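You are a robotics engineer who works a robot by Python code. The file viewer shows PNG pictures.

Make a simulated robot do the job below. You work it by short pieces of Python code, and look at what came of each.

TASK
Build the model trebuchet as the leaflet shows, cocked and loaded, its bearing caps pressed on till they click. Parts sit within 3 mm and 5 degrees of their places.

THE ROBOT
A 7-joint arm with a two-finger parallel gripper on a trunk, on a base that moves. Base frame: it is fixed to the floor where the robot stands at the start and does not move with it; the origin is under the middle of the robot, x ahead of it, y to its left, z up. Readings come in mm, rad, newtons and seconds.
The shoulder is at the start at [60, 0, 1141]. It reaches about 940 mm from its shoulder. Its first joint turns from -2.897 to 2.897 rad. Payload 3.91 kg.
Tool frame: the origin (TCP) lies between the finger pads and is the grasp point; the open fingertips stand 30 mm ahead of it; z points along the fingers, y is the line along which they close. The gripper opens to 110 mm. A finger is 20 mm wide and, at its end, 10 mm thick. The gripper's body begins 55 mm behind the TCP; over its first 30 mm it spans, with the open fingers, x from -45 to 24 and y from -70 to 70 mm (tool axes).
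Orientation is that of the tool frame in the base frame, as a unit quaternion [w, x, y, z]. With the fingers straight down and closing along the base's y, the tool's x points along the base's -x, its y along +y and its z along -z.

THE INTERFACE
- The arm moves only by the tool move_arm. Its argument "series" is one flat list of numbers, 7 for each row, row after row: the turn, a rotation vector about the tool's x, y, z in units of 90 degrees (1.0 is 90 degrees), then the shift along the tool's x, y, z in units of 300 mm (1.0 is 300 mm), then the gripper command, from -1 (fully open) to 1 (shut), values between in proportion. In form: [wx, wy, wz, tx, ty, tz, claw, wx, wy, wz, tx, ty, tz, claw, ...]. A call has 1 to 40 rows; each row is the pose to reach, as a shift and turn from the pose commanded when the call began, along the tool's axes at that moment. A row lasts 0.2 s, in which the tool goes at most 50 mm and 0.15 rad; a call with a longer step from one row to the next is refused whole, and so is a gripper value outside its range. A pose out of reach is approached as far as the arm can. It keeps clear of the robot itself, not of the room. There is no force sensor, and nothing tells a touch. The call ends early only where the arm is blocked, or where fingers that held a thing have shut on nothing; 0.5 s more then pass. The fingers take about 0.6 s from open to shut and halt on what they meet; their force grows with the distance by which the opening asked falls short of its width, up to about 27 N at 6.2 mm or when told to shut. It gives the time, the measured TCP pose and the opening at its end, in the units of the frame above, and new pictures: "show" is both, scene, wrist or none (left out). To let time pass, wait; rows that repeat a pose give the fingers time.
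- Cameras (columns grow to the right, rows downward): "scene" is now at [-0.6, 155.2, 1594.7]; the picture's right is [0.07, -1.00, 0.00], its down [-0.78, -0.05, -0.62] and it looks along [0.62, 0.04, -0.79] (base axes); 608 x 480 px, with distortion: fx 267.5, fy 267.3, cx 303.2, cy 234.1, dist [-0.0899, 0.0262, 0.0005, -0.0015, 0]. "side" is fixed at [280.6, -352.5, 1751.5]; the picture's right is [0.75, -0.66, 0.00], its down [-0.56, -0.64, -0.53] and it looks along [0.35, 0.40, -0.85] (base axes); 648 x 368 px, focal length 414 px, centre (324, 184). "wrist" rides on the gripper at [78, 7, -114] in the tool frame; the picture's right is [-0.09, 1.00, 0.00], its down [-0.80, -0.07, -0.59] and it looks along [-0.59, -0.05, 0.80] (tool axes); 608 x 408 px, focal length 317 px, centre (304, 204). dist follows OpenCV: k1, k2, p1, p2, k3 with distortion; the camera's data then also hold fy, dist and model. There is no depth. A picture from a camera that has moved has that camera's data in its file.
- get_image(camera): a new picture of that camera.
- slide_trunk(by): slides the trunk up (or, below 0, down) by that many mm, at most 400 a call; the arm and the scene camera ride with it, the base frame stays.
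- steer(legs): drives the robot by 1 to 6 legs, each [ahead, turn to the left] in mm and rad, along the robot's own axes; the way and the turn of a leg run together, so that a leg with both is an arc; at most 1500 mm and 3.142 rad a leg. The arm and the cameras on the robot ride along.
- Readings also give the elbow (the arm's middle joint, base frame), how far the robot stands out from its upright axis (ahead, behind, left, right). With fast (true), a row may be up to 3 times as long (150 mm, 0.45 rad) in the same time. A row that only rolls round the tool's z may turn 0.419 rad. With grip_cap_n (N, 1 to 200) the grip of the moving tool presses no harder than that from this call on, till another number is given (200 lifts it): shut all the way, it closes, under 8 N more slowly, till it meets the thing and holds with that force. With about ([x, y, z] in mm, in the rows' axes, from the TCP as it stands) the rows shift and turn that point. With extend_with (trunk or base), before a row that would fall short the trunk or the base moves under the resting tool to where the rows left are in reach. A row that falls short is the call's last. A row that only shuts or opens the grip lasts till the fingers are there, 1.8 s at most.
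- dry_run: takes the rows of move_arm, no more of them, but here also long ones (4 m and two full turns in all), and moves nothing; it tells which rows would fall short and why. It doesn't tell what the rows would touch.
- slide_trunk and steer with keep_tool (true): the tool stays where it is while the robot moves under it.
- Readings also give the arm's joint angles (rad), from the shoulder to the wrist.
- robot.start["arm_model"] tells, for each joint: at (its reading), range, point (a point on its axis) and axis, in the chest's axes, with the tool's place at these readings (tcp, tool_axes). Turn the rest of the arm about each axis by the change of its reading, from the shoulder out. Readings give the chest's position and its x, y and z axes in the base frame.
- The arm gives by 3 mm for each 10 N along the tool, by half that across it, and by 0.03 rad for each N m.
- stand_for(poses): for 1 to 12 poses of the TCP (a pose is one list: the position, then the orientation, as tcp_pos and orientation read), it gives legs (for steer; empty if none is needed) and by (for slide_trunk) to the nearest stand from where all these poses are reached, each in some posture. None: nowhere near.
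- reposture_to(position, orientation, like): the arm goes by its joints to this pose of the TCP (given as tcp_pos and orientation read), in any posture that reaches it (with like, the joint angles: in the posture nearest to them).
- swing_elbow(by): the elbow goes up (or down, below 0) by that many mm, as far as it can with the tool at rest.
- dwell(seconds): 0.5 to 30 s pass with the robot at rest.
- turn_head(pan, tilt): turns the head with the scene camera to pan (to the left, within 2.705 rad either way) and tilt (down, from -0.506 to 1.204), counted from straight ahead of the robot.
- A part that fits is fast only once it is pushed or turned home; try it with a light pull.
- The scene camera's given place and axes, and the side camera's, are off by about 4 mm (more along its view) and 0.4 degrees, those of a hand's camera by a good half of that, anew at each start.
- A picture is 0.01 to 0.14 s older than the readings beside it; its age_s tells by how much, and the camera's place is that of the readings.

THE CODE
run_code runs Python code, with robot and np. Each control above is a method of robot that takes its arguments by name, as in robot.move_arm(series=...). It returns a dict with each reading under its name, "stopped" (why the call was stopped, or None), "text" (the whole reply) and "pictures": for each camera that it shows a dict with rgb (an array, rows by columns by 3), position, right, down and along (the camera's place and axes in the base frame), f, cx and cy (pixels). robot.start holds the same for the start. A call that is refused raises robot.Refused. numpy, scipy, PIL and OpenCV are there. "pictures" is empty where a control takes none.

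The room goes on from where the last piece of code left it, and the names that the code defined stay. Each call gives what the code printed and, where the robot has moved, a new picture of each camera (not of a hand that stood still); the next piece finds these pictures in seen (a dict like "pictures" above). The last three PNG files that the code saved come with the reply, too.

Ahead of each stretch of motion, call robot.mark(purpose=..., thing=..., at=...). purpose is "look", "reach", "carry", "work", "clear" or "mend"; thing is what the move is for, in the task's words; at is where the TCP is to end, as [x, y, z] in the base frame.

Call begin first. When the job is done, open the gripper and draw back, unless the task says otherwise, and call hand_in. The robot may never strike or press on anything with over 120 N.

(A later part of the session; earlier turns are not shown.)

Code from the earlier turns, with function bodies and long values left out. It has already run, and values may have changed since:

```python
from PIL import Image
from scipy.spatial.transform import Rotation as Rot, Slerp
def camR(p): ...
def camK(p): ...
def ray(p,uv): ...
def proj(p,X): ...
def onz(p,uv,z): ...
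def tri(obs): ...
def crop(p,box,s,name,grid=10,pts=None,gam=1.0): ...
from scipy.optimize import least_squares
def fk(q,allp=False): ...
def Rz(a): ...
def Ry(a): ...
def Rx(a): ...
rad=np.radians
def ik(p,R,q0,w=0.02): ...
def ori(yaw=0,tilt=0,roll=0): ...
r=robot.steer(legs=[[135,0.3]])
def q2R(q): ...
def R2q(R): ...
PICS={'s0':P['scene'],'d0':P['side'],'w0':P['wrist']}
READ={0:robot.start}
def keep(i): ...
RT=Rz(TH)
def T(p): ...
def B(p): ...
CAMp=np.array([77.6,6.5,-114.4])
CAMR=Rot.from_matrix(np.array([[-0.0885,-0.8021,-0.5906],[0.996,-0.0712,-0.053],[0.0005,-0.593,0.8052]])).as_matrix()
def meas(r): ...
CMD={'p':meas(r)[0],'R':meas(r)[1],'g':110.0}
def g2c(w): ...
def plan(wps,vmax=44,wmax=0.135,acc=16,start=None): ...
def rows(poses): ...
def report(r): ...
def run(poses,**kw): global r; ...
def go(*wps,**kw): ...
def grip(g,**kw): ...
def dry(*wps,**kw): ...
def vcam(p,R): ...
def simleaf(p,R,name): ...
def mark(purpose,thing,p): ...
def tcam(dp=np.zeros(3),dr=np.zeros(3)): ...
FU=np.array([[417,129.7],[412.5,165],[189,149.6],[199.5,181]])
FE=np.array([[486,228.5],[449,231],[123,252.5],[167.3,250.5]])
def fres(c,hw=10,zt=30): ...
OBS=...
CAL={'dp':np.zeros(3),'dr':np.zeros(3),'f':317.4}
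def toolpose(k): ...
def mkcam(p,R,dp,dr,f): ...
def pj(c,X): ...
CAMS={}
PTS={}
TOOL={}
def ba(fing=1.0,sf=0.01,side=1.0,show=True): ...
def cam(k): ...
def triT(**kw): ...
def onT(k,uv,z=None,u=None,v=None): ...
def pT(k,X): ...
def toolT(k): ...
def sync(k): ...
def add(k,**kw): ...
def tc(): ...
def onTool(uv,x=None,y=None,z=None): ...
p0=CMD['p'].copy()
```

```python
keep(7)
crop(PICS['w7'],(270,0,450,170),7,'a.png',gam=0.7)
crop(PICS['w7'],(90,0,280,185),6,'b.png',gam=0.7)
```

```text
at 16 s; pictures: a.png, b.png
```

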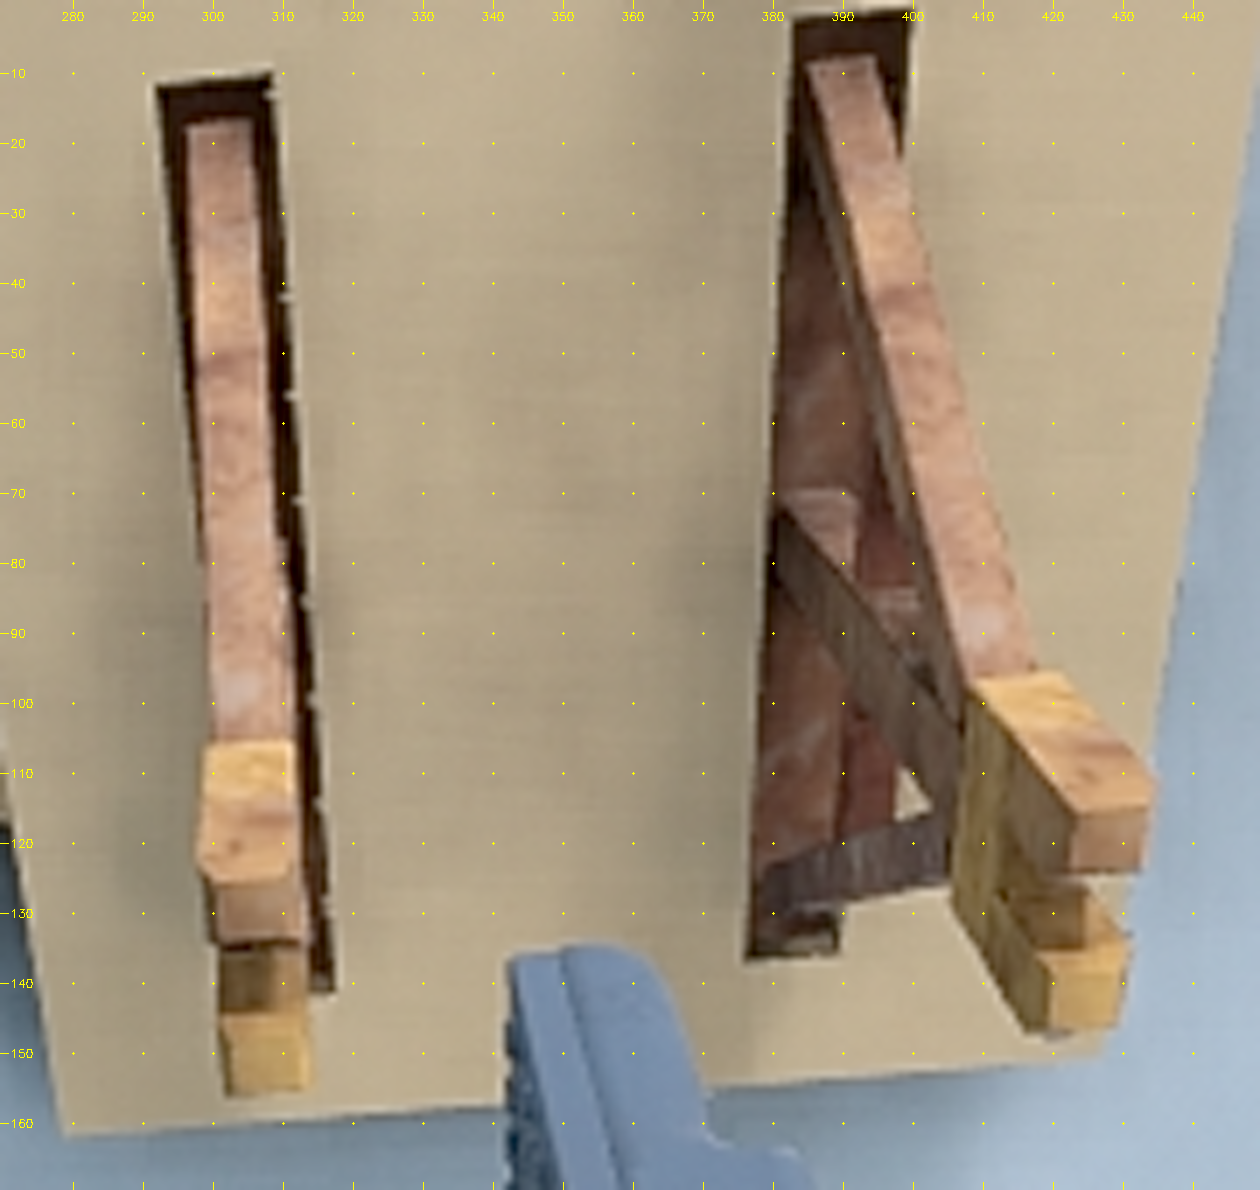

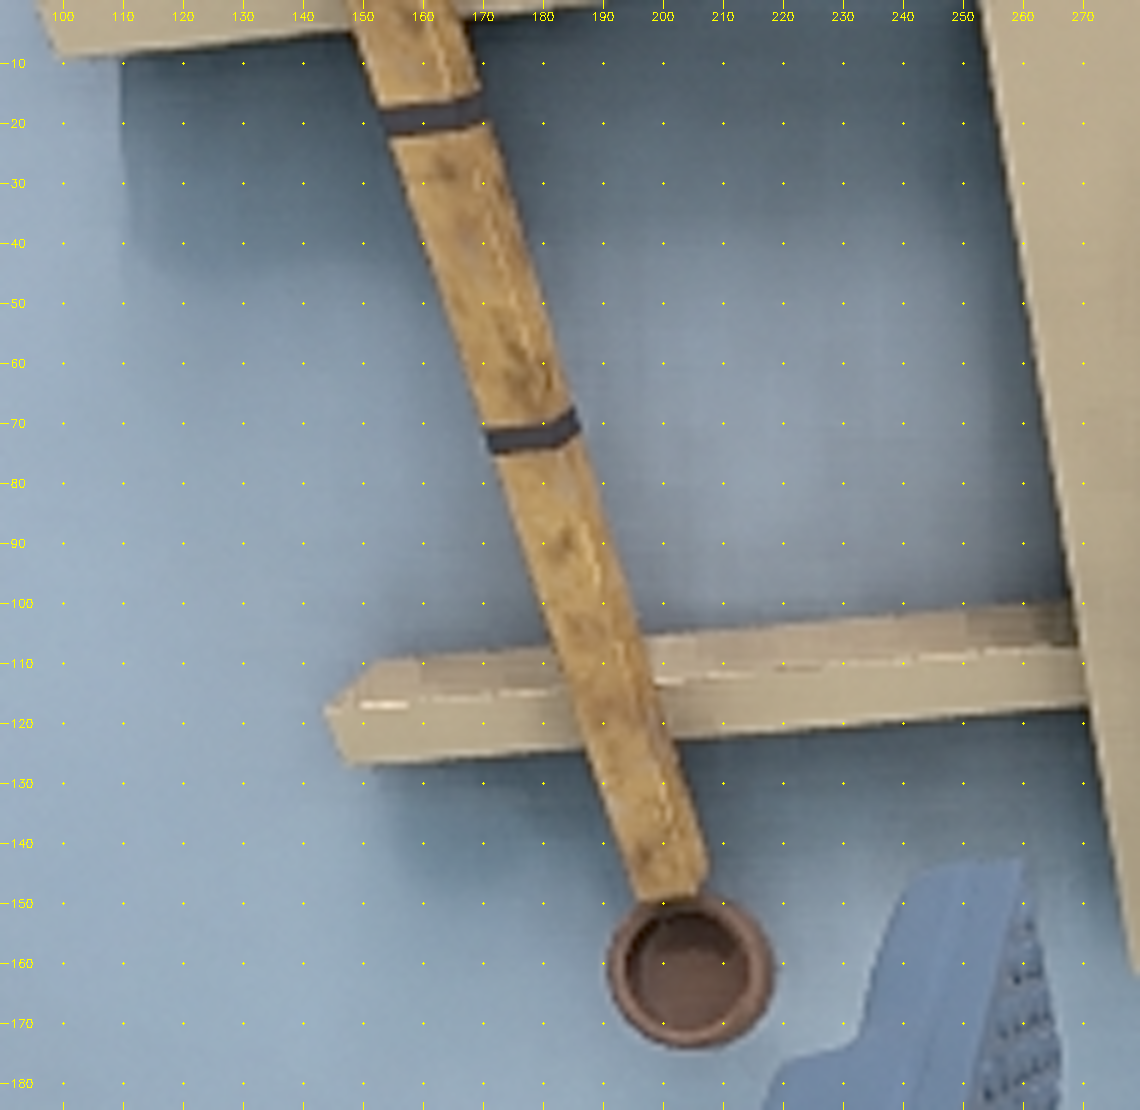

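```python
add('w7',rk2R=(300.2,10.6),band1=(159.5,19.5),band2=(176.5,72.8))
add('w1',band1=(546.5,209.5),band2=(572,210.5))
add('s6',band1=(287,220.5),band2=(276.8,219))
add('d1',band1=(245,96.5),band2=(235.8,90.5))
ba(show=False);print(PTS['rk2R'],PTS['band1'],PTS['band2'],PTS['screw'],toolT('w7')[0])
for z in (827,):
    print([onT('w7',uv,z) for uv in [(291.7,11.8),(308.7,9.5),(317.6,141.2),(382.8,2),(400,0.2),(375.8,137.3),(389.3,136)]])
for z in (936,940,944):
    print(z,'far',[onT('w7',uv,z) for uv in [(300,125.5),(311.5,124.3),(302,156.3),(313.6,155.5)]])
    print(z,'near',[onT('w7',uv,z) for uv in [(422.7,115.2),(434,114),(418.7,146.8),(429,146)]])
print([onT('w7',uv,v=392.5) for uv in [(298.8,105.8),(311.5,105),(408,96.8),(421,95.3)]])
```

```text
cost 20.8 dp [-1.97  0.75  3.15] dr [-0.07 -0.37  0.03] df,hw,zt [-0.   -0.46 -0.28]
[635.1  348.51 828.64] [745.49 344.43 829.4 ] [745.68 384.62 828.67] [664.73 287.89 826.57] [ 636.19  398.08 1003.71]
[array([641.64, 348.92, 827.  ]), array([628.31, 348.59, 827.  ]), array([628.75, 460.14, 827.  ]), array([571.31, 348.85, 827.  ]), array([558.29, 348.87, 827.  ]), array([571.86, 461.05, 827.  ]), array([558.84, 460.85, 827.  ])]
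936 far [array([638.23, 397.14, 936.  ]), array([631.37, 397.  , 936.  ]), array([639.  , 417.65, 936.  ]), array([631.65, 417.74, 936.  ])]
936 near [array([566.61, 397.23, 936.  ]), array([560.2 , 397.08, 936.  ]), array([566.45, 417.49, 936.  ]), array([560.19, 417.5 , 936.  ])]
940 far [array([638.  , 395.48, 940.  ]), array([631.3 , 395.35, 940.  ]), array([638.75, 415.53, 940.  ]), array([631.57, 415.62, 940.  ])]
940 near [array([567.99, 395.56, 940.  ]), array([561.71, 395.42, 940.  ]), array([567.82, 415.37, 940.  ]), array([561.71, 415.38, 940.  ])]
944 far [array([637.78, 393.82, 944.  ]), array([631.22, 393.69, 944.  ]), array([638.51, 413.42, 944.  ]), array([631.49, 413.5 , 944.  ])]
944 near [array([569.36, 393.9 , 944.  ]), array([563.23, 393.76, 944.  ]), array([569.2 , 413.26, 944.  ]), array([563.22, 413.27, 944.  ])]
[array([638.86, 392.5 , 915.32]), array([630.75, 392.5 , 915.92]), array([570.57, 392.5 , 916.57]), array([562.45, 392.5 , 915.95])]
at 16 s; pictures: none, as the robot has not moved
```

```python
CMD['p']=CMD['p']+[-0.4,-1.2,-1.4];CMD['R']=Ry(rad(-0.3))@CMD['R']
go(dict(p=(634.9,405.3,975),g=28,r=10,v=25),dict(p=(634.9,405.3,942),v=20))
grip(0)
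```

```text
t 17.5 stop None | p [632.75 405.87 942.  ] err [-2.15  0.57  0.  ] rot err deg [-0.11 -0.1  -0.11] | w 28.8 q [-0.58  0.86  0.02  1.47 -0.03  0.81 -0.81] chest z 1140.2
t 18.0 stop None | p [632.78 406.07 941.9 ] err [-2.12  0.77 -0.1 ] rot err deg [-0.19 -0.01 -0.11] | w 7.6 q [-0.58  0.86  0.02  1.47 -0.03  0.81 -0.81] chest z 1140.2
at 18 s; pictures: scene, wrist, side
```

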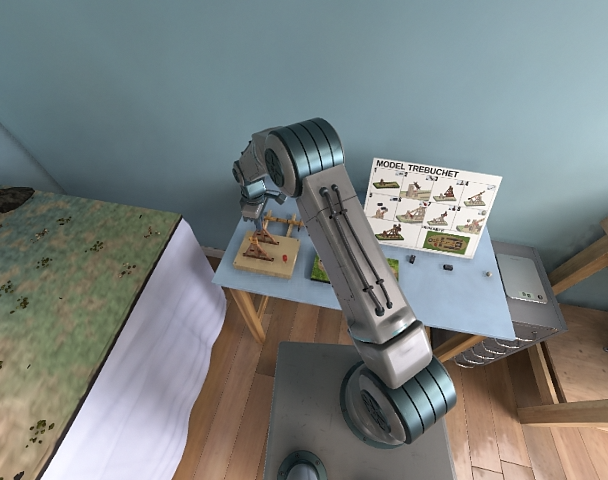

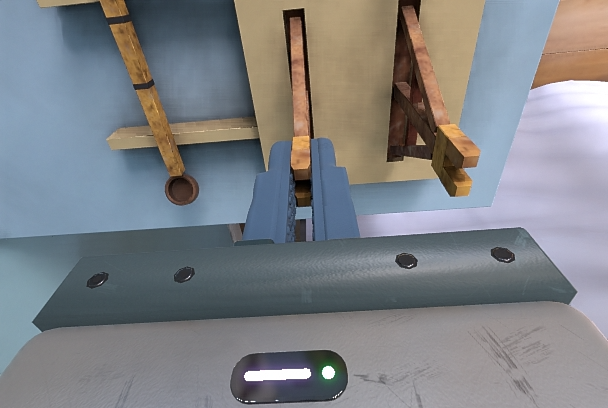

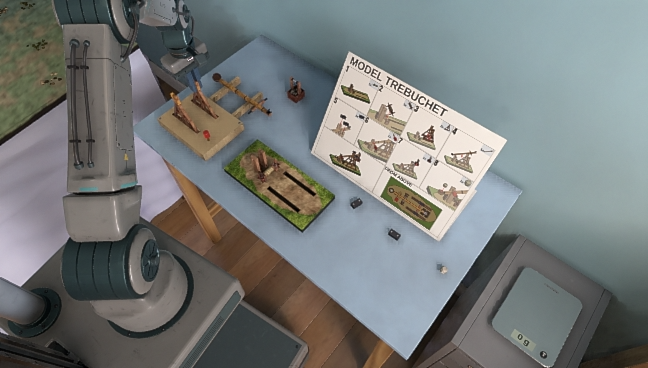

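```python
keep(8)
mark('carry','the far side frame',(626.7,20,936))
go(dict(p=(634.9,405.3,975),v=20),dict(p=(634.9,405.3,1030),r=(35,60)),dict(p=(626.7,20,1030),R=ori(89.8),r=(60,35)),dict(p=(626.7,20,972),v=25))
```

```text
t 21.4 stop None | p [628.39  21.4  971.9 ] err [ 1.69  1.4  -0.1 ] rot err deg [-0.07  0.09  0.09] | w 7.4 q [ 0.08  0.51 -0.04  2.08  0.04  0.56 -1.57] chest z 1140.4
at 21 s; pictures: scene, wrist, side
```

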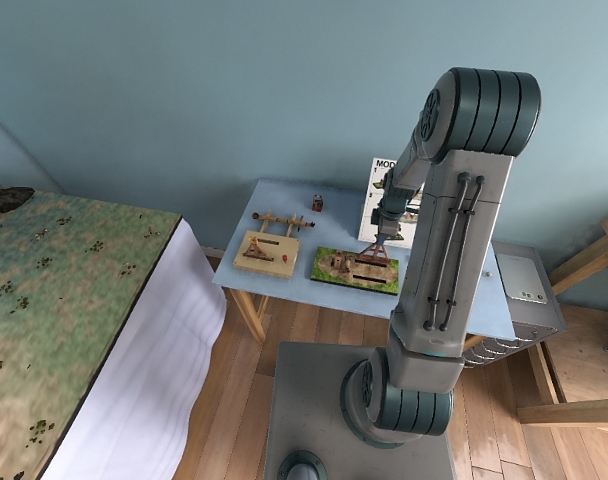

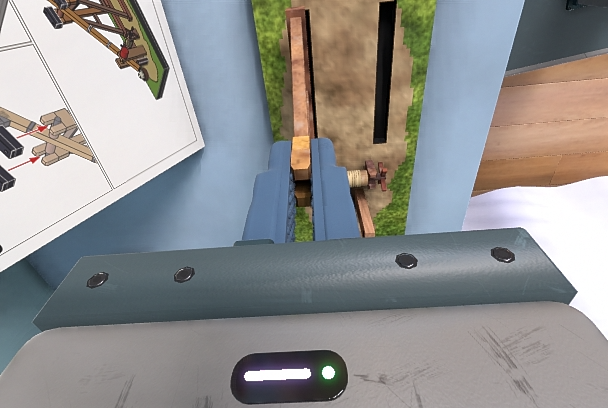

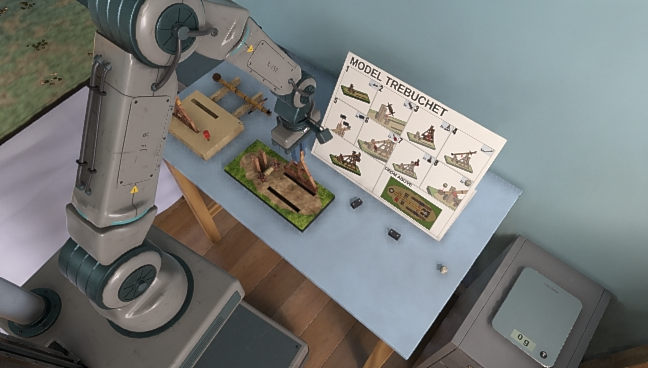

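```python
keep(9)
crop(PICS['w9'],(260,0,420,200),6,'a.png',gam=0.7)
crop(PICS['w8'],(270,0,490,205),6,'b.png',gam=0.7)
crop(PICS['s9'],(335,220,410,295),12,'c.png',grid=5,gam=0.8)
```

```text
at 21 s; pictures: a.png, b.png, c.png
```

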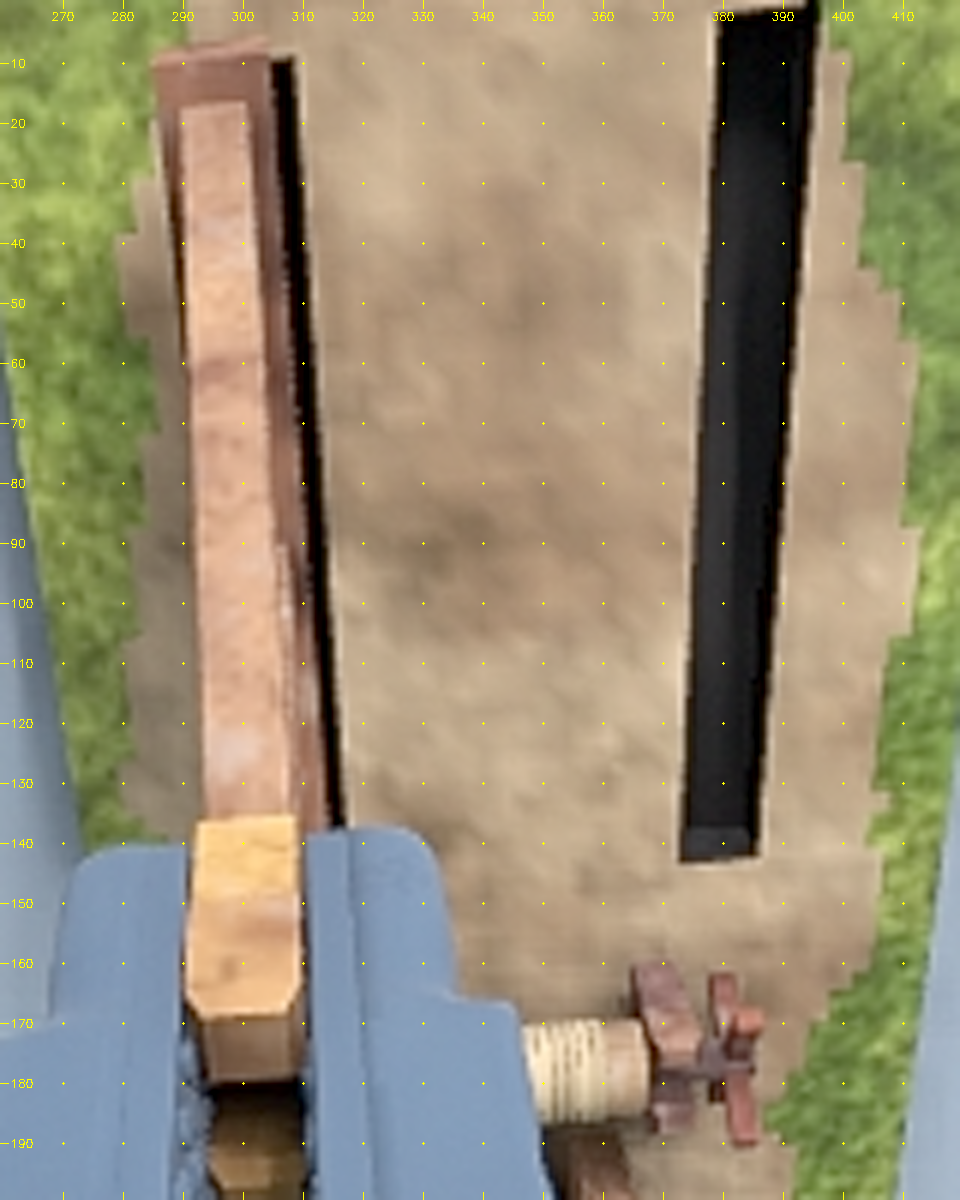

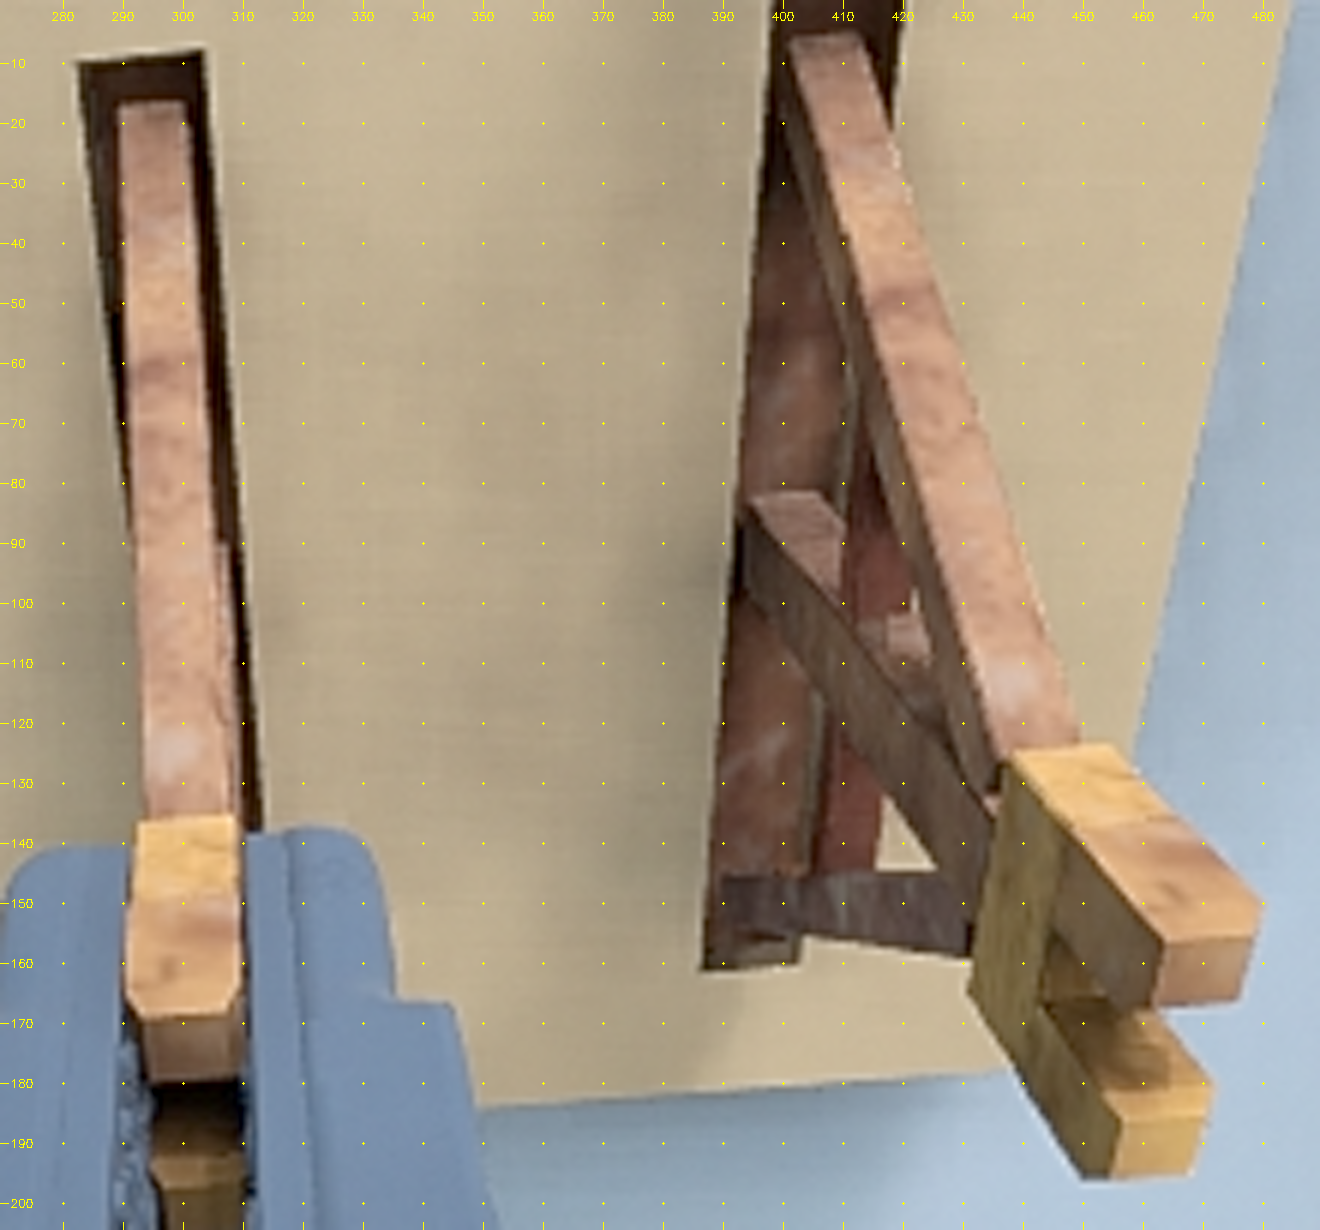

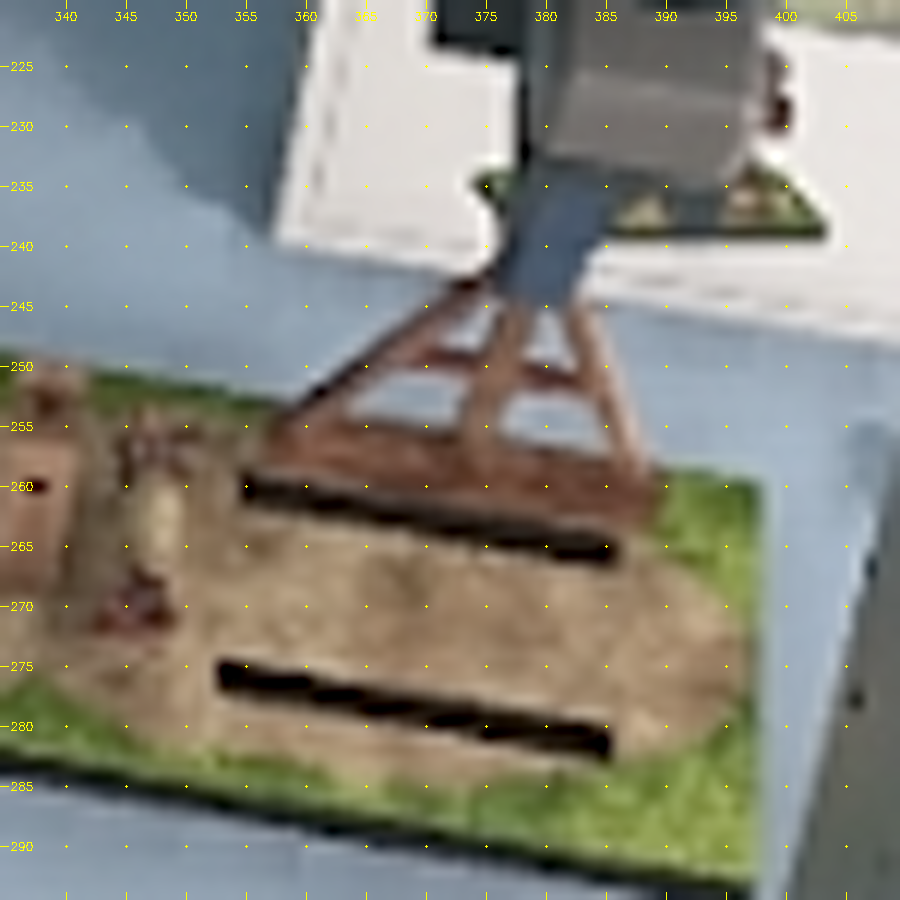

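```python
add('w9',slotF_NR=(308.7,8.7),slotN_FR=(379,1.3),slotN_FL=(372.5,143.3),slotN_NL=(386.2,142.3))
add('w8',rk2R=(292.7,8.5),rk1a=(385.8,161.5),rk1b=(403,160),h1=(463.3,156.3),h2=(455,196),h3=(468.2,195.2),h4=(437.5,124.8),h5=(454.8,123.5))
add('w7',rk1a=(375.8,137.3),rk1b=(389.3,136),h1=(422.7,115.2),h2=(419.7,146.8),h3=(429,146),h4=(408,96.8),h5=(421,95.3))
ba(show=False);print({k:PTS[k] for k in ['rk2R','rk1a','rk1b','h1','h2','h3','h4','h5','slotF_NR','slotF_FR','slotN_FL','slotN_NL','slotN_FR','slotN_NR']})
for k in ('w7','w8','w9'):
    p,R=toolT(k);print(k,p,np.degrees(Rot.from_matrix(R@ori(90).T).as_rotvec()))
print('post foot',onT('w8',(394,82),u=568.5),onT('w8',(405.5,81),u=560.5),onT('w8',(400,81.5),v=400))
for z in (848,852,856):
    print(z,[onT('w9',uv,z) for uv in [(284.8,10.2),(304.3,8.3),(314,137)]])
print('head',[onTool(uv,z=2.5) for uv in [(293,168.8),(308,168)]],[onTool(uv,z=26) for uv in [(292.3,136.3),(308.7,135.2)]])
c=dict(CAMS['s6']);c['cx']-=0.8;CAMS['s9']=c
print([onT('s9',uv,u=622.5) for uv in [(356,258),(388.5,263.5),(389.5,260.3),(357,255.3)]])
print('slot floor',onT('w9',(379.5,137.3),v=75))
```

```text
cost 41.3 dp [-2.11  0.65  2.6 ] dr [-0.11 -0.19  0.02] df,hw,zt [-0.   -0.44 -0.26]
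{'rk2R': array([634.7 , 348.35, 829.49]), 'rk1a': array([570.51, 463.27, 822.09]), 'rk1b': array([557.71, 461.33, 825.4 ]), 'h1': array([568.22, 395.18, 941.53]), 'h2': array([566.82, 415.94, 939.56]), 'h3': array([561.47, 415.6 , 940.11]), 'h4': array([569.12, 393.86, 912.89]), 'h5': array([561.21, 393.78, 913.  ]), 'slotF_NR': array([619.44, -34.91, 818.16]), 'slotF_FR': array([631.21, -35.03, 818.24]), 'slotN_FL': array([569.72,  75.18, 818.39]), 'slotN_NL': array([557.66,  75.13, 818.46]), 'slotN_FR': array([569.44, -34.84, 818.3 ]), 'slotN_NR': array([557.49, -35.11, 818.01])}
w7 [ 636.12  398.5  1003.7 ] [-0.13 -0.32 -0.13]
w8 [633.14 405.47 942.28] [-0.15 -0.37 -0.1 ]
w9 [628.29  17.94 971.87] [-0.11  0.05 -0.03]
post foot [568.5  399.8  821.39] [560.5  399.78 821.56] [564.15 400.   820.83]
848 [array([634.64, -37.7 , 848.  ]), array([622.19, -37.62, 848.  ]), array([622.29,  50.58, 848.  ])]
852 [array([634.41, -38.04, 852.  ]), array([622.17, -37.95, 852.  ]), array([622.27,  48.75, 852.  ])]
856 [array([634.19, -38.37, 856.  ]), array([622.16, -38.29, 856.  ]), array([622.25,  46.92, 856.  ])]
head [array([ 9.56, -3.11,  2.5 ]), array([9.38, 3.11, 2.5 ])] [array([13.38, -3.63, 26.  ]), array([13.24,  4.03, 26.  ])]
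[array([622.5 ,  72.28, 838.58]), array([622.5 , -36.96, 838.19]), array([622.5 , -35.3 , 857.57]), array([622.5 ,  71.62, 855.26])]
slot floor [561.33  75.   807.46]
at 21 s; pictures: none, as the robot has not moved
```

```python
for i in range(10):
    w=PICS[f'w{i}'];R1=camR(w)@CAMR.T;p1=np.array(w['position'])-R1@CAMp
    rd=READ[i];R2=q2R(rd['orientation']);p2=np.array(rd['tcp_pos'])
    pc,Rc=fk(np.array(rd['joint angles']));A=np.array(rd['chest axes']).T
    print(i,T(p1),T(p2-p1),np.degrees(Rot.from_matrix(R2@R1.T).as_rotvec()),'fk',T(A@pc+rd['chest position']-p1),rd['chest position'],rd['chest axes'][0],rd['robot x, y, heading'],PICS[f's{i}']['position'],np.round(PICS[f's{i}']['right'],4).tolist())
for j in range(3):
    g=robot.get_image(camera='wrist');w=g['pictures']['wrist'];R1=camR(w)@CAMR.T;print(T(np.array(w['position'])-R1@CAMp),g.get('tcp_pos'),g.get('time_s'))
```

```text
0 [ 386.09 -150.67 1094.83] [-0.84  0.81  0.17] [0.12 0.02 0.09] fk [-1.06  0.95  1.36] [-1.0, 0.2, 1141.9] [1.0, 0.0, 0.0] [2.1, 2.0, 0.002] [  -0.6  155.2 1594.7] [0.0675, -0.9977, 0.0]
1 [ 548.    -33.09 1095.91] [ 0.27  0.39 -0.91] [-0.05 -0.05 -0.03] fk [ 0.74  1.04 -1.28] [134.5, 20.6, 1140.5] [0.9573, 0.2891, -0.0004] [132.0, 17.5, 0.29] [  88.7  168.2 1594.7] [0.353, -0.9356, 0.0001]
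2 [ 723.31 -141.46 1067.26] [ 0.19 -0.12 -1.06] [-0.02  0.01 -0.06] fk [ 0.95  1.23 -1.52] [134.3, 20.4, 1140.5] [0.957, 0.2901, -0.0001] [132.0, 17.6, 0.292] [  88.2  167.9 1594.7] [0.3541, -0.9352, 0.0]
3 [ 541.58 -163.75  886.  ] [-0.02 -0.64 -0.9 ] [0.09 0.16 0.16] fk [ 1.15  1.07 -1.58] [134.4, 20.6, 1140.5] [0.957, 0.2901, -0.0002] [132.0, 17.6, 0.292] [  88.3  168.1 1594.7] [0.3541, -0.9352, 0.0001]
4 [ 548.69 -165.94  833.09] [ 0.89  1.12 -1.59] [-0.01  0.05  0.02] fk [ 0.35  0.83 -0.38] [134.3, 20.4, 1140.5] [0.957, 0.2901, 0.0] [132.1, 17.6, 0.292] [  88.1  167.9 1594.7] [0.3541, -0.9352, 0.0]
5 [596.    97.76 885.86] [ 1.03  0.98 -0.36] [-0.13  0.1  -0.02] fk [ 0.83 -0.05 -0.85] [134.5, 20.2, 1140.7] [0.957, 0.2901, -0.0002] [132.0, 17.6, 0.292] [  88.4  167.6 1594.9] [0.354, -0.9353, -0.0003]
6 [596.19  99.6  860.68] [ 0.03  0.48 -0.58] [-0.01  0.08 -0.09] fk [ 0.4   0.07 -0.46] [134.4, 20.4, 1140.7] [0.957, 0.2901, -0.0001] [132.1, 17.6, 0.292] [  88.2  168.  1594.9] [0.354, -0.9352, 0.0]
7 [ 636.19  398.55 1003.3 ] [-0.52 -0.72  0.8 ] [-0.08  0.02  0.05] fk [ 1.25  0.47 -0.09] [134.0, 20.7, 1140.2] [0.957, 0.2902, 0.0002] [132.1, 17.6, 0.292] [  87.7  168.3 1594.4] [0.3541, -0.9352, 0.0004]
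8 [633.91 405.49 942.71] [-1.13  0.58 -0.81] [-0.09  0.07 -0.04] fk [ 0.86  0.5  -0.73] [134.3, 20.6, 1140.2] [0.957, 0.2901, -0.0001] [132.1, 17.6, 0.292] [  88.1  168.2 1594.4] [0.3541, -0.9352, 0.0002]
9 [626.71  19.47 972.11] [ 1.68  1.92 -0.21] [-0.16 -0.11 -0.1 ] fk [ 2.21  0.77 -0.76] [134.4, 20.5, 1140.4] [0.957, 0.2902, -0.0002] [132.0, 17.6, 0.292] [  88.3  168.  1594.6] [0.3541, -0.9352, 0.0001]
[626.71  19.47 972.11] None None
[626.71  19.47 972.11] None None
[626.71  19.47 972.11] None None
at 21 s; pictures: none, as the robot has not moved
```

```python
def toolpose(k):
    w=PICS[k];R1=camR(w)@CAMR.T;p1=np.array(w['position'])-R1@CAMp
    rd=READ[int(k[1:])];R2=q2R(rd['orientation']);p2=np.array(rd['tcp_pos'])
    return 0.8*p1+0.2*p2,Rot.from_matrix([R1,R2]).mean(weights=[.7,.3]).as_matrix()
for fing in (0,1):
    ba(show=False,fing=fing);print({k:PTS[k] for k in ['rk2R','rk1a','rk1b','h1','h2','h3','h4','h5','slotF_NR','slotF_FR','slotN_FL','slotN_NL','slotN_FR','slotN_NR']})
    for k in ('w5','w6','w7','w8','w9'):
        p,R=toolT(k);print(k,p,p-T(toolpose(k)[0]),np.degrees(Rot.from_matrix(R@ori(90).T).as_rotvec()))
    print([onT('w9',uv,851.5) for uv in [(284.8,10.2),(304.3,8.3),(314,137)]])
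    print([onT('w9',uv,817.5) for uv in [(308.7,8.7),(317.3,137),(379,1.3),(372.5,143.3),(386.2,142.3)]])
    print([onT('w5',OBS[k]['w5'],817.5) for k in ['slotF_NR','slotF_FR','slotN_FR','slotN_FL','slotN_NL']])
```

```text
cost 23.3 dp [ 0.52  1.33 -0.01] dr [-0.11 -0.43  0.11] df,hw,zt [ 0. -0.  0.]
{'rk2R': array([633.83, 346.73, 834.87]), 'rk1a': array([570.22, 461.57, 826.16]), 'rk1b': array([557.46, 459.65, 829.45]), 'h1': array([567.77, 393.23, 944.76]), 'h2': array([566.47, 413.88, 943.03]), 'h3': array([561.15, 413.52, 943.61]), 'h4': array([568.58, 392.15, 915.92]), 'h5': array([560.72, 392.02, 916.18]), 'slotF_NR': array([617.84, -34.59, 821.71]), 'slotF_FR': array([629.55, -34.69, 821.85]), 'slotN_FL': array([568.33,  75.53, 821.7 ]), 'slotN_NL': array([556.27,  75.51, 821.76]), 'slotN_FR': array([567.91, -34.41, 821.69]), 'slotN_NR': array([555.93, -34.7 , 821.21])}
w5 [596.04  98.13 886.07] [-0.17  0.18  0.27] [  0.4   -0.12 -90.  ]
w6 [596.66  99.44 860.76] [ 0.46 -0.25  0.19] [  0.48  -0.15 -90.5 ]
w7 [ 636.08  398.59 1003.43] [-0.    0.18 -0.03] [-0.13 -0.31 -0.14]
w8 [633.24 405.62 942.53] [-0.45  0.01 -0.02] [-0.11 -0.36 -0.1 ]
w9 [627.5   19.41 971.98] [ 0.45 -0.45 -0.09] [-0.    0.09 -0.03]
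[array([633.06, -37.74, 851.5 ]), array([620.65, -37.63, 851.5 ]), array([620.9,  50.5, 851.5])]
[array([617.62, -34.05, 817.5 ]), array([618.05,  66.59, 817.5 ]), array([567.09, -33.96, 817.5 ]), array([567.55,  77.62, 817.5 ]), array([554.97,  77.78, 817.5 ])]
[array([620.14, -37.8 , 817.5 ]), array([632.3 , -38.11, 817.5 ]), array([569.15, -37.71, 817.5 ]), array([569.55,  74.8 , 817.5 ]), array([557.16,  74.89, 817.5 ])]
cost 40.2 dp [-2.11  0.64  2.62] dr [-0.11 -0.2   0.01] df,hw,zt [-0.   -0.45 -0.26]
{'rk2R': array([634.95, 348.44, 829.37]), 'rk1a': array([571.1 , 462.53, 823.68]), 'rk1b': array([558.38, 460.6 , 826.97]), 'h1': array([568.72, 394.9 , 942.19]), 'h2': array([567.36, 415.5 , 940.33]), 'h3': array([562.05, 415.16, 940.9 ]), 'h4': array([569.58, 393.65, 913.56]), 'h5': array([561.73, 393.53, 913.75]), 'slotF_NR': array([619.37, -35.06, 818.47]), 'slotF_FR': array([631.13, -35.18, 818.55]), 'slotN_FL': array([569.66,  74.95, 818.71]), 'slotN_NL': array([557.6 ,  74.9 , 818.77]), 'slotN_FR': array([569.4 , -34.98, 818.62]), 'slotN_NR': array([557.46, -35.28, 818.26])}
w5 [595.45  98.14 885.88] [-0.75  0.18  0.09] [  0.4   -0.09 -90.  ]
w6 [596.14  99.5  860.5 ] [-0.06 -0.19 -0.07] [  0.49  -0.17 -90.49]
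w7 [ 636.28  398.59 1003.45] [ 0.19  0.18 -0.01] [-0.13 -0.33 -0.14]
w8 [633.41 405.44 942.52] [-0.28 -0.17 -0.02] [-0.12 -0.37 -0.1 ]
w9 [628.17  17.71 971.93] [ 1.13 -2.15 -0.13] [-0.07  0.06 -0.02]
[array([634.35, -38.11, 851.5 ]), array([622.08, -38.04, 851.5 ]), array([622.14,  48.88, 851.5 ])]
[array([619.11, -34.64, 817.5 ]), array([619.33,  64.74, 817.5 ]), array([569.09, -34.66, 817.5 ]), array([569.43,  75.49, 817.5 ]), array([557.  ,  75.62, 817.5 ])]
[array([619.87, -35.75, 817.5 ]), array([631.78, -36.  , 817.5 ]), array([569.84, -35.93, 817.5 ]), array([570.05,  74.72, 817.5 ]), array([557.87,  74.78, 817.5 ])]
at 21 s; pictures: none, as the robot has not moved
```

```python
def fres2(c,hw,zt,gap):
    Pn=np.array([[hw,55.1+gap,zt],[-hw,55.1+gap,zt],[hw,-55.1-gap,zt],[-hw,-55.1-gap,zt]])
    a=pj(c,Pn);b=pj(c,Pn-[0,0,60]);d=(b-a)/np.linalg.norm(b-a,axis=1)[:,None];e=FE-a
    ex=pj(c,np.array([[hw,21.55+gap,zt],[hw,-21.55-gap,zt],[hw,19.2+gap,zt],[hw,-19.2-gap,zt]]))-np.array([(346.8,135.6),(255.7,143.7),(342.4,136.2),(260,142.8)])
    return np.r_[(a-FU).ravel(),e[:,0]*d[:,1]-e[:,1]*d[:,0],ex.ravel()]
from scipy.sparse import lil_matrix
def ba(fing=1.0,sf=0.01,side=1.0,show=True,sp=0.5):
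    names=[n for n in OBS if len(OBS[n])>1];views=sorted({k for n in names for k in OBS[n]})
    tp={k:toolpose(k) for k in views if k[0]=='w'}
    X0=np.array([tri([(PICS[k],uv) for k,uv in OBS[n].items()])[0] for n in names])
    idx={k:[i for i,n in enumerate(names) if k in OBS[n]] for k in views}
    uvs={k:np.array([OBS[names[i]][k] for i in idx[k]]) for k in views}
    nv=len(views);N0=10
    def unpack(x):
        cams={};tools={}
        for j,k in enumerate(views):
            e=x[N0+6*j:N0+6+6*j];dR=Rot.from_rotvec(e[3:]).as_matrix()
            if k[0]=='w': tools[k]=(tp[k][0]+e[:3],dR@tp[k][1]);cams[k]=mkcam(*tools[k],x[:3],x[3:6],317.4+x[6])
            else:
                c={a:b for a,b in PICS[k].items() if a!='rgb'};C=dR@camR(c);c.update(position=c['position']+e[:3],right=C[:,0],down=C[:,1],along=C[:,2]);cams[k]=c
        return cams,x[N0+6*nv:].reshape(-1,3)+X0,tools
    flats=[[names.index(n) for n in g if n in names] for g in FLAT]
    def res(x):
        cams,X,_=unpack(x);o=[x[:3]/2.2,x[3:6]/0.004,[x[6]/sf,x[7]/0.7,x[8]/0.7,x[9]/1]]
        c=mkcam(np.zeros(3),np.eye(3),x[:3],x[3:6],317.4+x[6])
        o.append(fres2(c,10+x[7],30+x[8],x[9])/0.6*fing)
        for j,k in enumerate(views):
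            e=x[N0+6*j:N0+6+6*j]
            o+=[e[:3]/(sp if k[0]=='w' else 5),e[3:]/(0.0015 if k[0]=='w' else 0.007)]
            o.append(((pj(cams[k],X[idx[k]])-uvs[k])/(0.5 if k[0]=='w' else 0.7/side)).ravel())
        for g in flats: o.append((X[g,2]-X[g,2].mean())/0.2)
        return np.concatenate(o)
    s=least_squares(res,np.zeros(N0+6*nv+3*len(names)),x_scale='jac',loss='soft_l1',f_scale=2,ftol=1e-5)
    cams,X,tools=unpack(s.x);CAMS.update(cams);PTS.update({n:T(x) for n,x in zip(names,X)});TOOL.update(tools)
    CAL.update(dp=s.x[:3],dr=s.x[3:6],f=317.4+s.x[6])
    print('cost',round(s.cost,1),'dp',s.x[:3],'dr',np.degrees(s.x[3:6]),'df,hw,zt,gap',s.x[6:10])
    if show:
        for j,k in enumerate(views): print(' ',k,s.x[N0+6*j:N0+3+6*j],np.degrees(s.x[N0+3+6*j:N0+6+6*j]))
        for i,n in enumerate(names): print(' ',n,PTS[n],'max res',max(np.abs(pj(cams[k],X[i])[0]-OBS[n][k]).max() for k in OBS[n]).round(1))
FLAT=[['NR','FR','FL','NL','slotN_NL','slotN_FL','slotN_FR','slotN_NR','slotF_NR','slotF_FR','brkNa','brkNb','post2f'],['rk2R','rk1a','rk1b','screw','screw2','pinfoot'],['post1a','post1b','post1c','post1d','post2b','post2c'],['h1','h2','h3']]
ba(show=False,sf=4)
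ba()
print([onT('w9',uv,851.5) for uv in [(284.8,10.2),(304.3,8.3),(314,137)]])
print([onT('w9',uv,PTS['FR'][2]) for uv in [(308.7,8.7),(317.3,137),(379,1.3),(372.5,143.3),(386.2,142.3)]])
for k in ('w8','w9'):
    p,R=toolT(k);print(k,p,np.degrees(Rot.from_matrix(R@ori(90).T).as_rotvec()))
```

```text
cost 28.6 dp [-0.33  0.92  0.06] dr [-0.11 -0.3   0.08] df,hw,zt,gap [ 0.71 -0.28 -0.02  1.16]
cost 28.9 dp [-0.5   0.97  0.37] dr [-0.09 -0.32  0.1 ] df,hw,zt,gap [ 0.   -0.29 -0.05  1.14]
  d1 [-0.47 -1.7  -0.85] [-0.26  0.02 -0.24]
  s6 [-3.44 -3.2   0.79] [-0.07  0.24 -0.41]
  w0 [0.45 0.26 0.28] [ 0.05 -0.09  0.  ]
  w1 [ 0.16  0.46 -0.23] [-0.   -0.02 -0.03]
  w3 [-0.35 -0.36 -0.12] [-0.01  0.02 -0.  ]
  w4 [-0.23  0.44 -0.07] [-0.    0.    0.03]
  w5 [-0.43  0.09  0.26] [ 0.03 -0.01 -0.03]
  w6 [ 0.29 -0.22  0.07] [ 0.    0.01 -0.  ]
  w7 [-0.02  0.26 -0.15] [-0.    0.01  0.01]
  w8 [-0.47 -0.04  0.11] [ 0.03  0.02 -0.02]
  w9 [ 0.74 -1.22 -0.13] [-0.06 -0.05  0.01]
  NR [528.26 -74.78 821.06] max res 0.3
  FR [657.8  -74.98 821.05] max res 0.4
  FL [658.84 209.67 821.08] max res 1.0
  NL [529.17 209.35 821.07] max res 0.3
  slotN_NL [556.75  75.06 821.07] max res 0.4
  slotN_FL [568.81  75.09 821.07] max res 0.2
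  slotN_FR [568.39 -34.88 821.08] max res 0.3
  slotF_NR [618.33 -35.04 821.06] max res 0.7
  slotF_FR [630.08 -35.14 821.09] max res 0.3
  post1a [585.09 122.97 887.72] max res 0.3
  hole [577.46 132.31 877.39] max res 0.3
  wiN [ 519.88 -147.24  813.23] max res 0.2
  wiF [ 572.8  -179.92  812.43] max res 0.2
  cap1a [ 671.03 -123.18  813.45] max res 0.2
  cap1b [ 688.71 -128.37  813.06] max res 0.2
  slotN_NR [556.33 -34.93 821.05] max res 0.2
  brkNa [568.98  91.46 821.09] max res 0.3
  brkNb [569.01 108.25 821.07] max res 0.1
  hole2 [603.74 132.24 877.08] max res 0.6
  post1b [585.   141.13 887.72] max res 0.2
  post2b [610.63 140.96 887.69] max res 0.2
  post2f [603.21 122.78 821.08] max res 0.1
  post1c [577.2  141.21 887.69] max res 0.2
  post1d [577.07 122.82 887.7 ] max res 0.3
  post2c [602.93 140.89 887.7 ] max res 0.2
  screw [661.71 285.39 832.26] max res 0.5
  screw2 [527.45 471.95 832.28] max res 0.3
  pinfoot [564.02 306.81 832.28] max res 0.2
  rk2R [634.42 347.51 832.3 ] max res 0.5
  band1 [744.05 343.1  833.46] max res 0.3
  band2 [744.21 383.   832.92] max res 0.3
  rk1a [572.13 458.51 832.27] max res 0.2
  rk1b [558.84 458.34 832.28] max res 0.3
  h1 [568.19 393.97 944.35] max res 0.2
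  h2 [567.68 413.43 944.33] max res 0.2
  h3 [562.15 413.46 944.34] max res 0.1
  h4 [569.58 392.18 917.09] max res 0.1
  h5 [561.77 392.09 917.25] max res 0.2
[array([633.55, -38.12, 851.5 ]), array([621.16, -38.02, 851.5 ]), array([621.38,  49.86, 851.5 ])]
[array([618.17, -34.83, 821.05]), array([618.56,  64.2 , 821.05]), array([568.39, -34.76, 821.05]), array([568.86,  75.03, 821.05]), array([556.48,  75.18, 821.05])]
w8 [633.21 405.64 942.65] [-0.1  -0.36 -0.1 ]
w9 [627.58  18.54 971.93] [-0.02  0.1  -0.03]
at 21 s; pictures: none, as the robot has not moved
```

```python
c=dict(CAMS['s6']);c['cx']-=0.8;CAMS['s9']=c
print([onT('s9',uv,u=621.3) for uv in [(356,258),(388.5,263.5),(389.5,260.3),(357,255.3)]])
print('slot floor',onT('w9',(379.5,137.3),v=75),onT('w9',(382.5,70),u=568.6),'post foot',onT('w8',(394,82),u=569.3),onT('w8',(400,81.5),v=399))
p0=CMD['p'].copy()
go(dict(p=p0+[-3.0,3.6,-12],r=6,v=12),dict(p=p0+[-3.0,3.6,-27],v=7))
```

```text
[array([621.3 ,  71.91, 842.05]), array([621.3 , -37.05, 841.5 ]), array([621.3 , -35.41, 860.81]), array([621.3 ,  71.24, 858.67])]
slot floor [560.41  75.   810.04] [568.6    5.39 845.53] post foot [569.3  397.94 827.85] [564.28 399.   824.47]
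t 22.6 stop None | p [624.47  22.91 945.7 ] err [ 0.77 -0.69  0.7 ] rot err deg [0.   0.   0.09] | w 7.4 q [ 0.07  0.56 -0.04  2.1   0.04  0.48 -1.56] chest z 1140.4
at 23 s; pictures: scene, wrist, side
```

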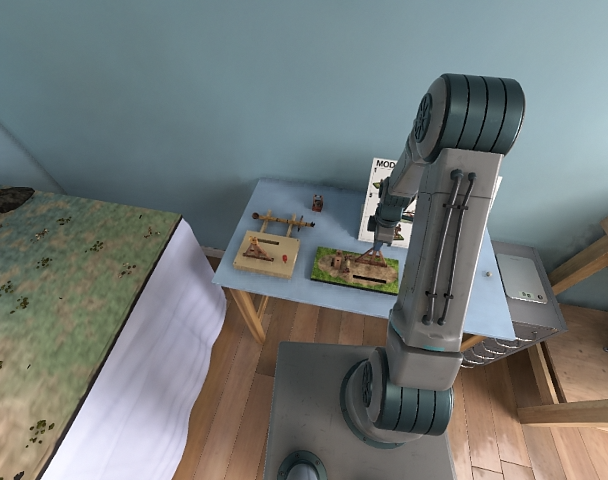

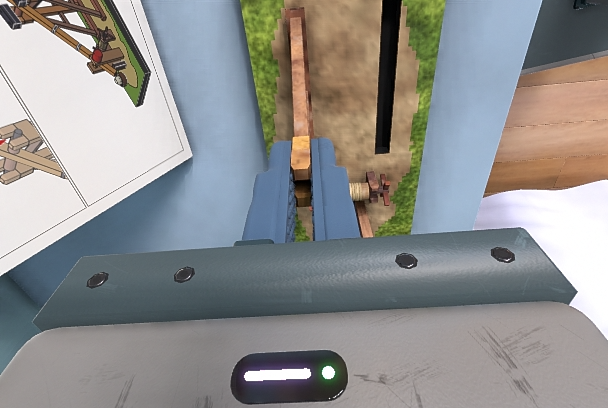

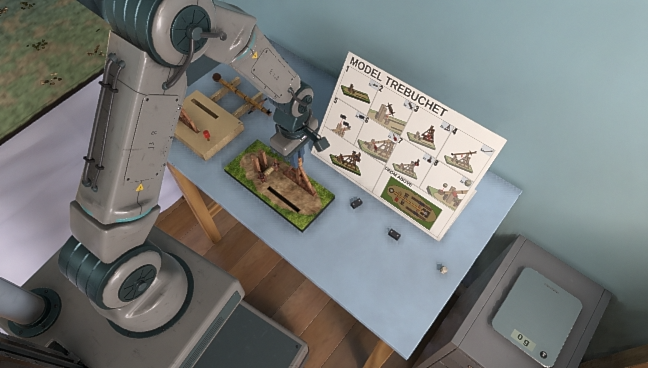

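```python
keep(10)
def campose(w):
    R1=camR(w)@CAMR.T;return T(np.array(w['position'])-R1@CAMp),RT.T@R1
def cerr(w=None):
    w=w or r['pictures'].get('wrist') or seen['wrist'];p,R=campose(w);print('  cam pose',p,'err',p-CMD['p'],np.degrees(Rot.from_matrix(R@CMD['R'].T).as_rotvec()))
cerr(PICS['w10'])
def pair(ks,box,s,name,**kw):
    ims=[]
    for k in ks:
        crop(PICS[k] if isinstance(k,str) else k,box,s,'/tmp/_t.png',**kw);ims.append(np.array(Image.open('/tmp/_t.png')))
    Image.fromarray(np.hstack(ims)).save(name)
pair(['w9','w10'],(270,0,400,200),5,'a.png',gam=0.6)
pair(['s9','s10'],(345,230,405,290),10,'b.png',gam=0.8)
crop(np.rot90(PICS['w10']['rgb'][0:130,0:170],-1),(0,0,130,170),6,'c.png',grid=0)
```

```text
cam pose [623.22  24.14 946.43] err [-0.48  0.54  1.43] [0.03 0.07 0.09]
at 23 s; pictures: _t.png, b.png, c.png
```

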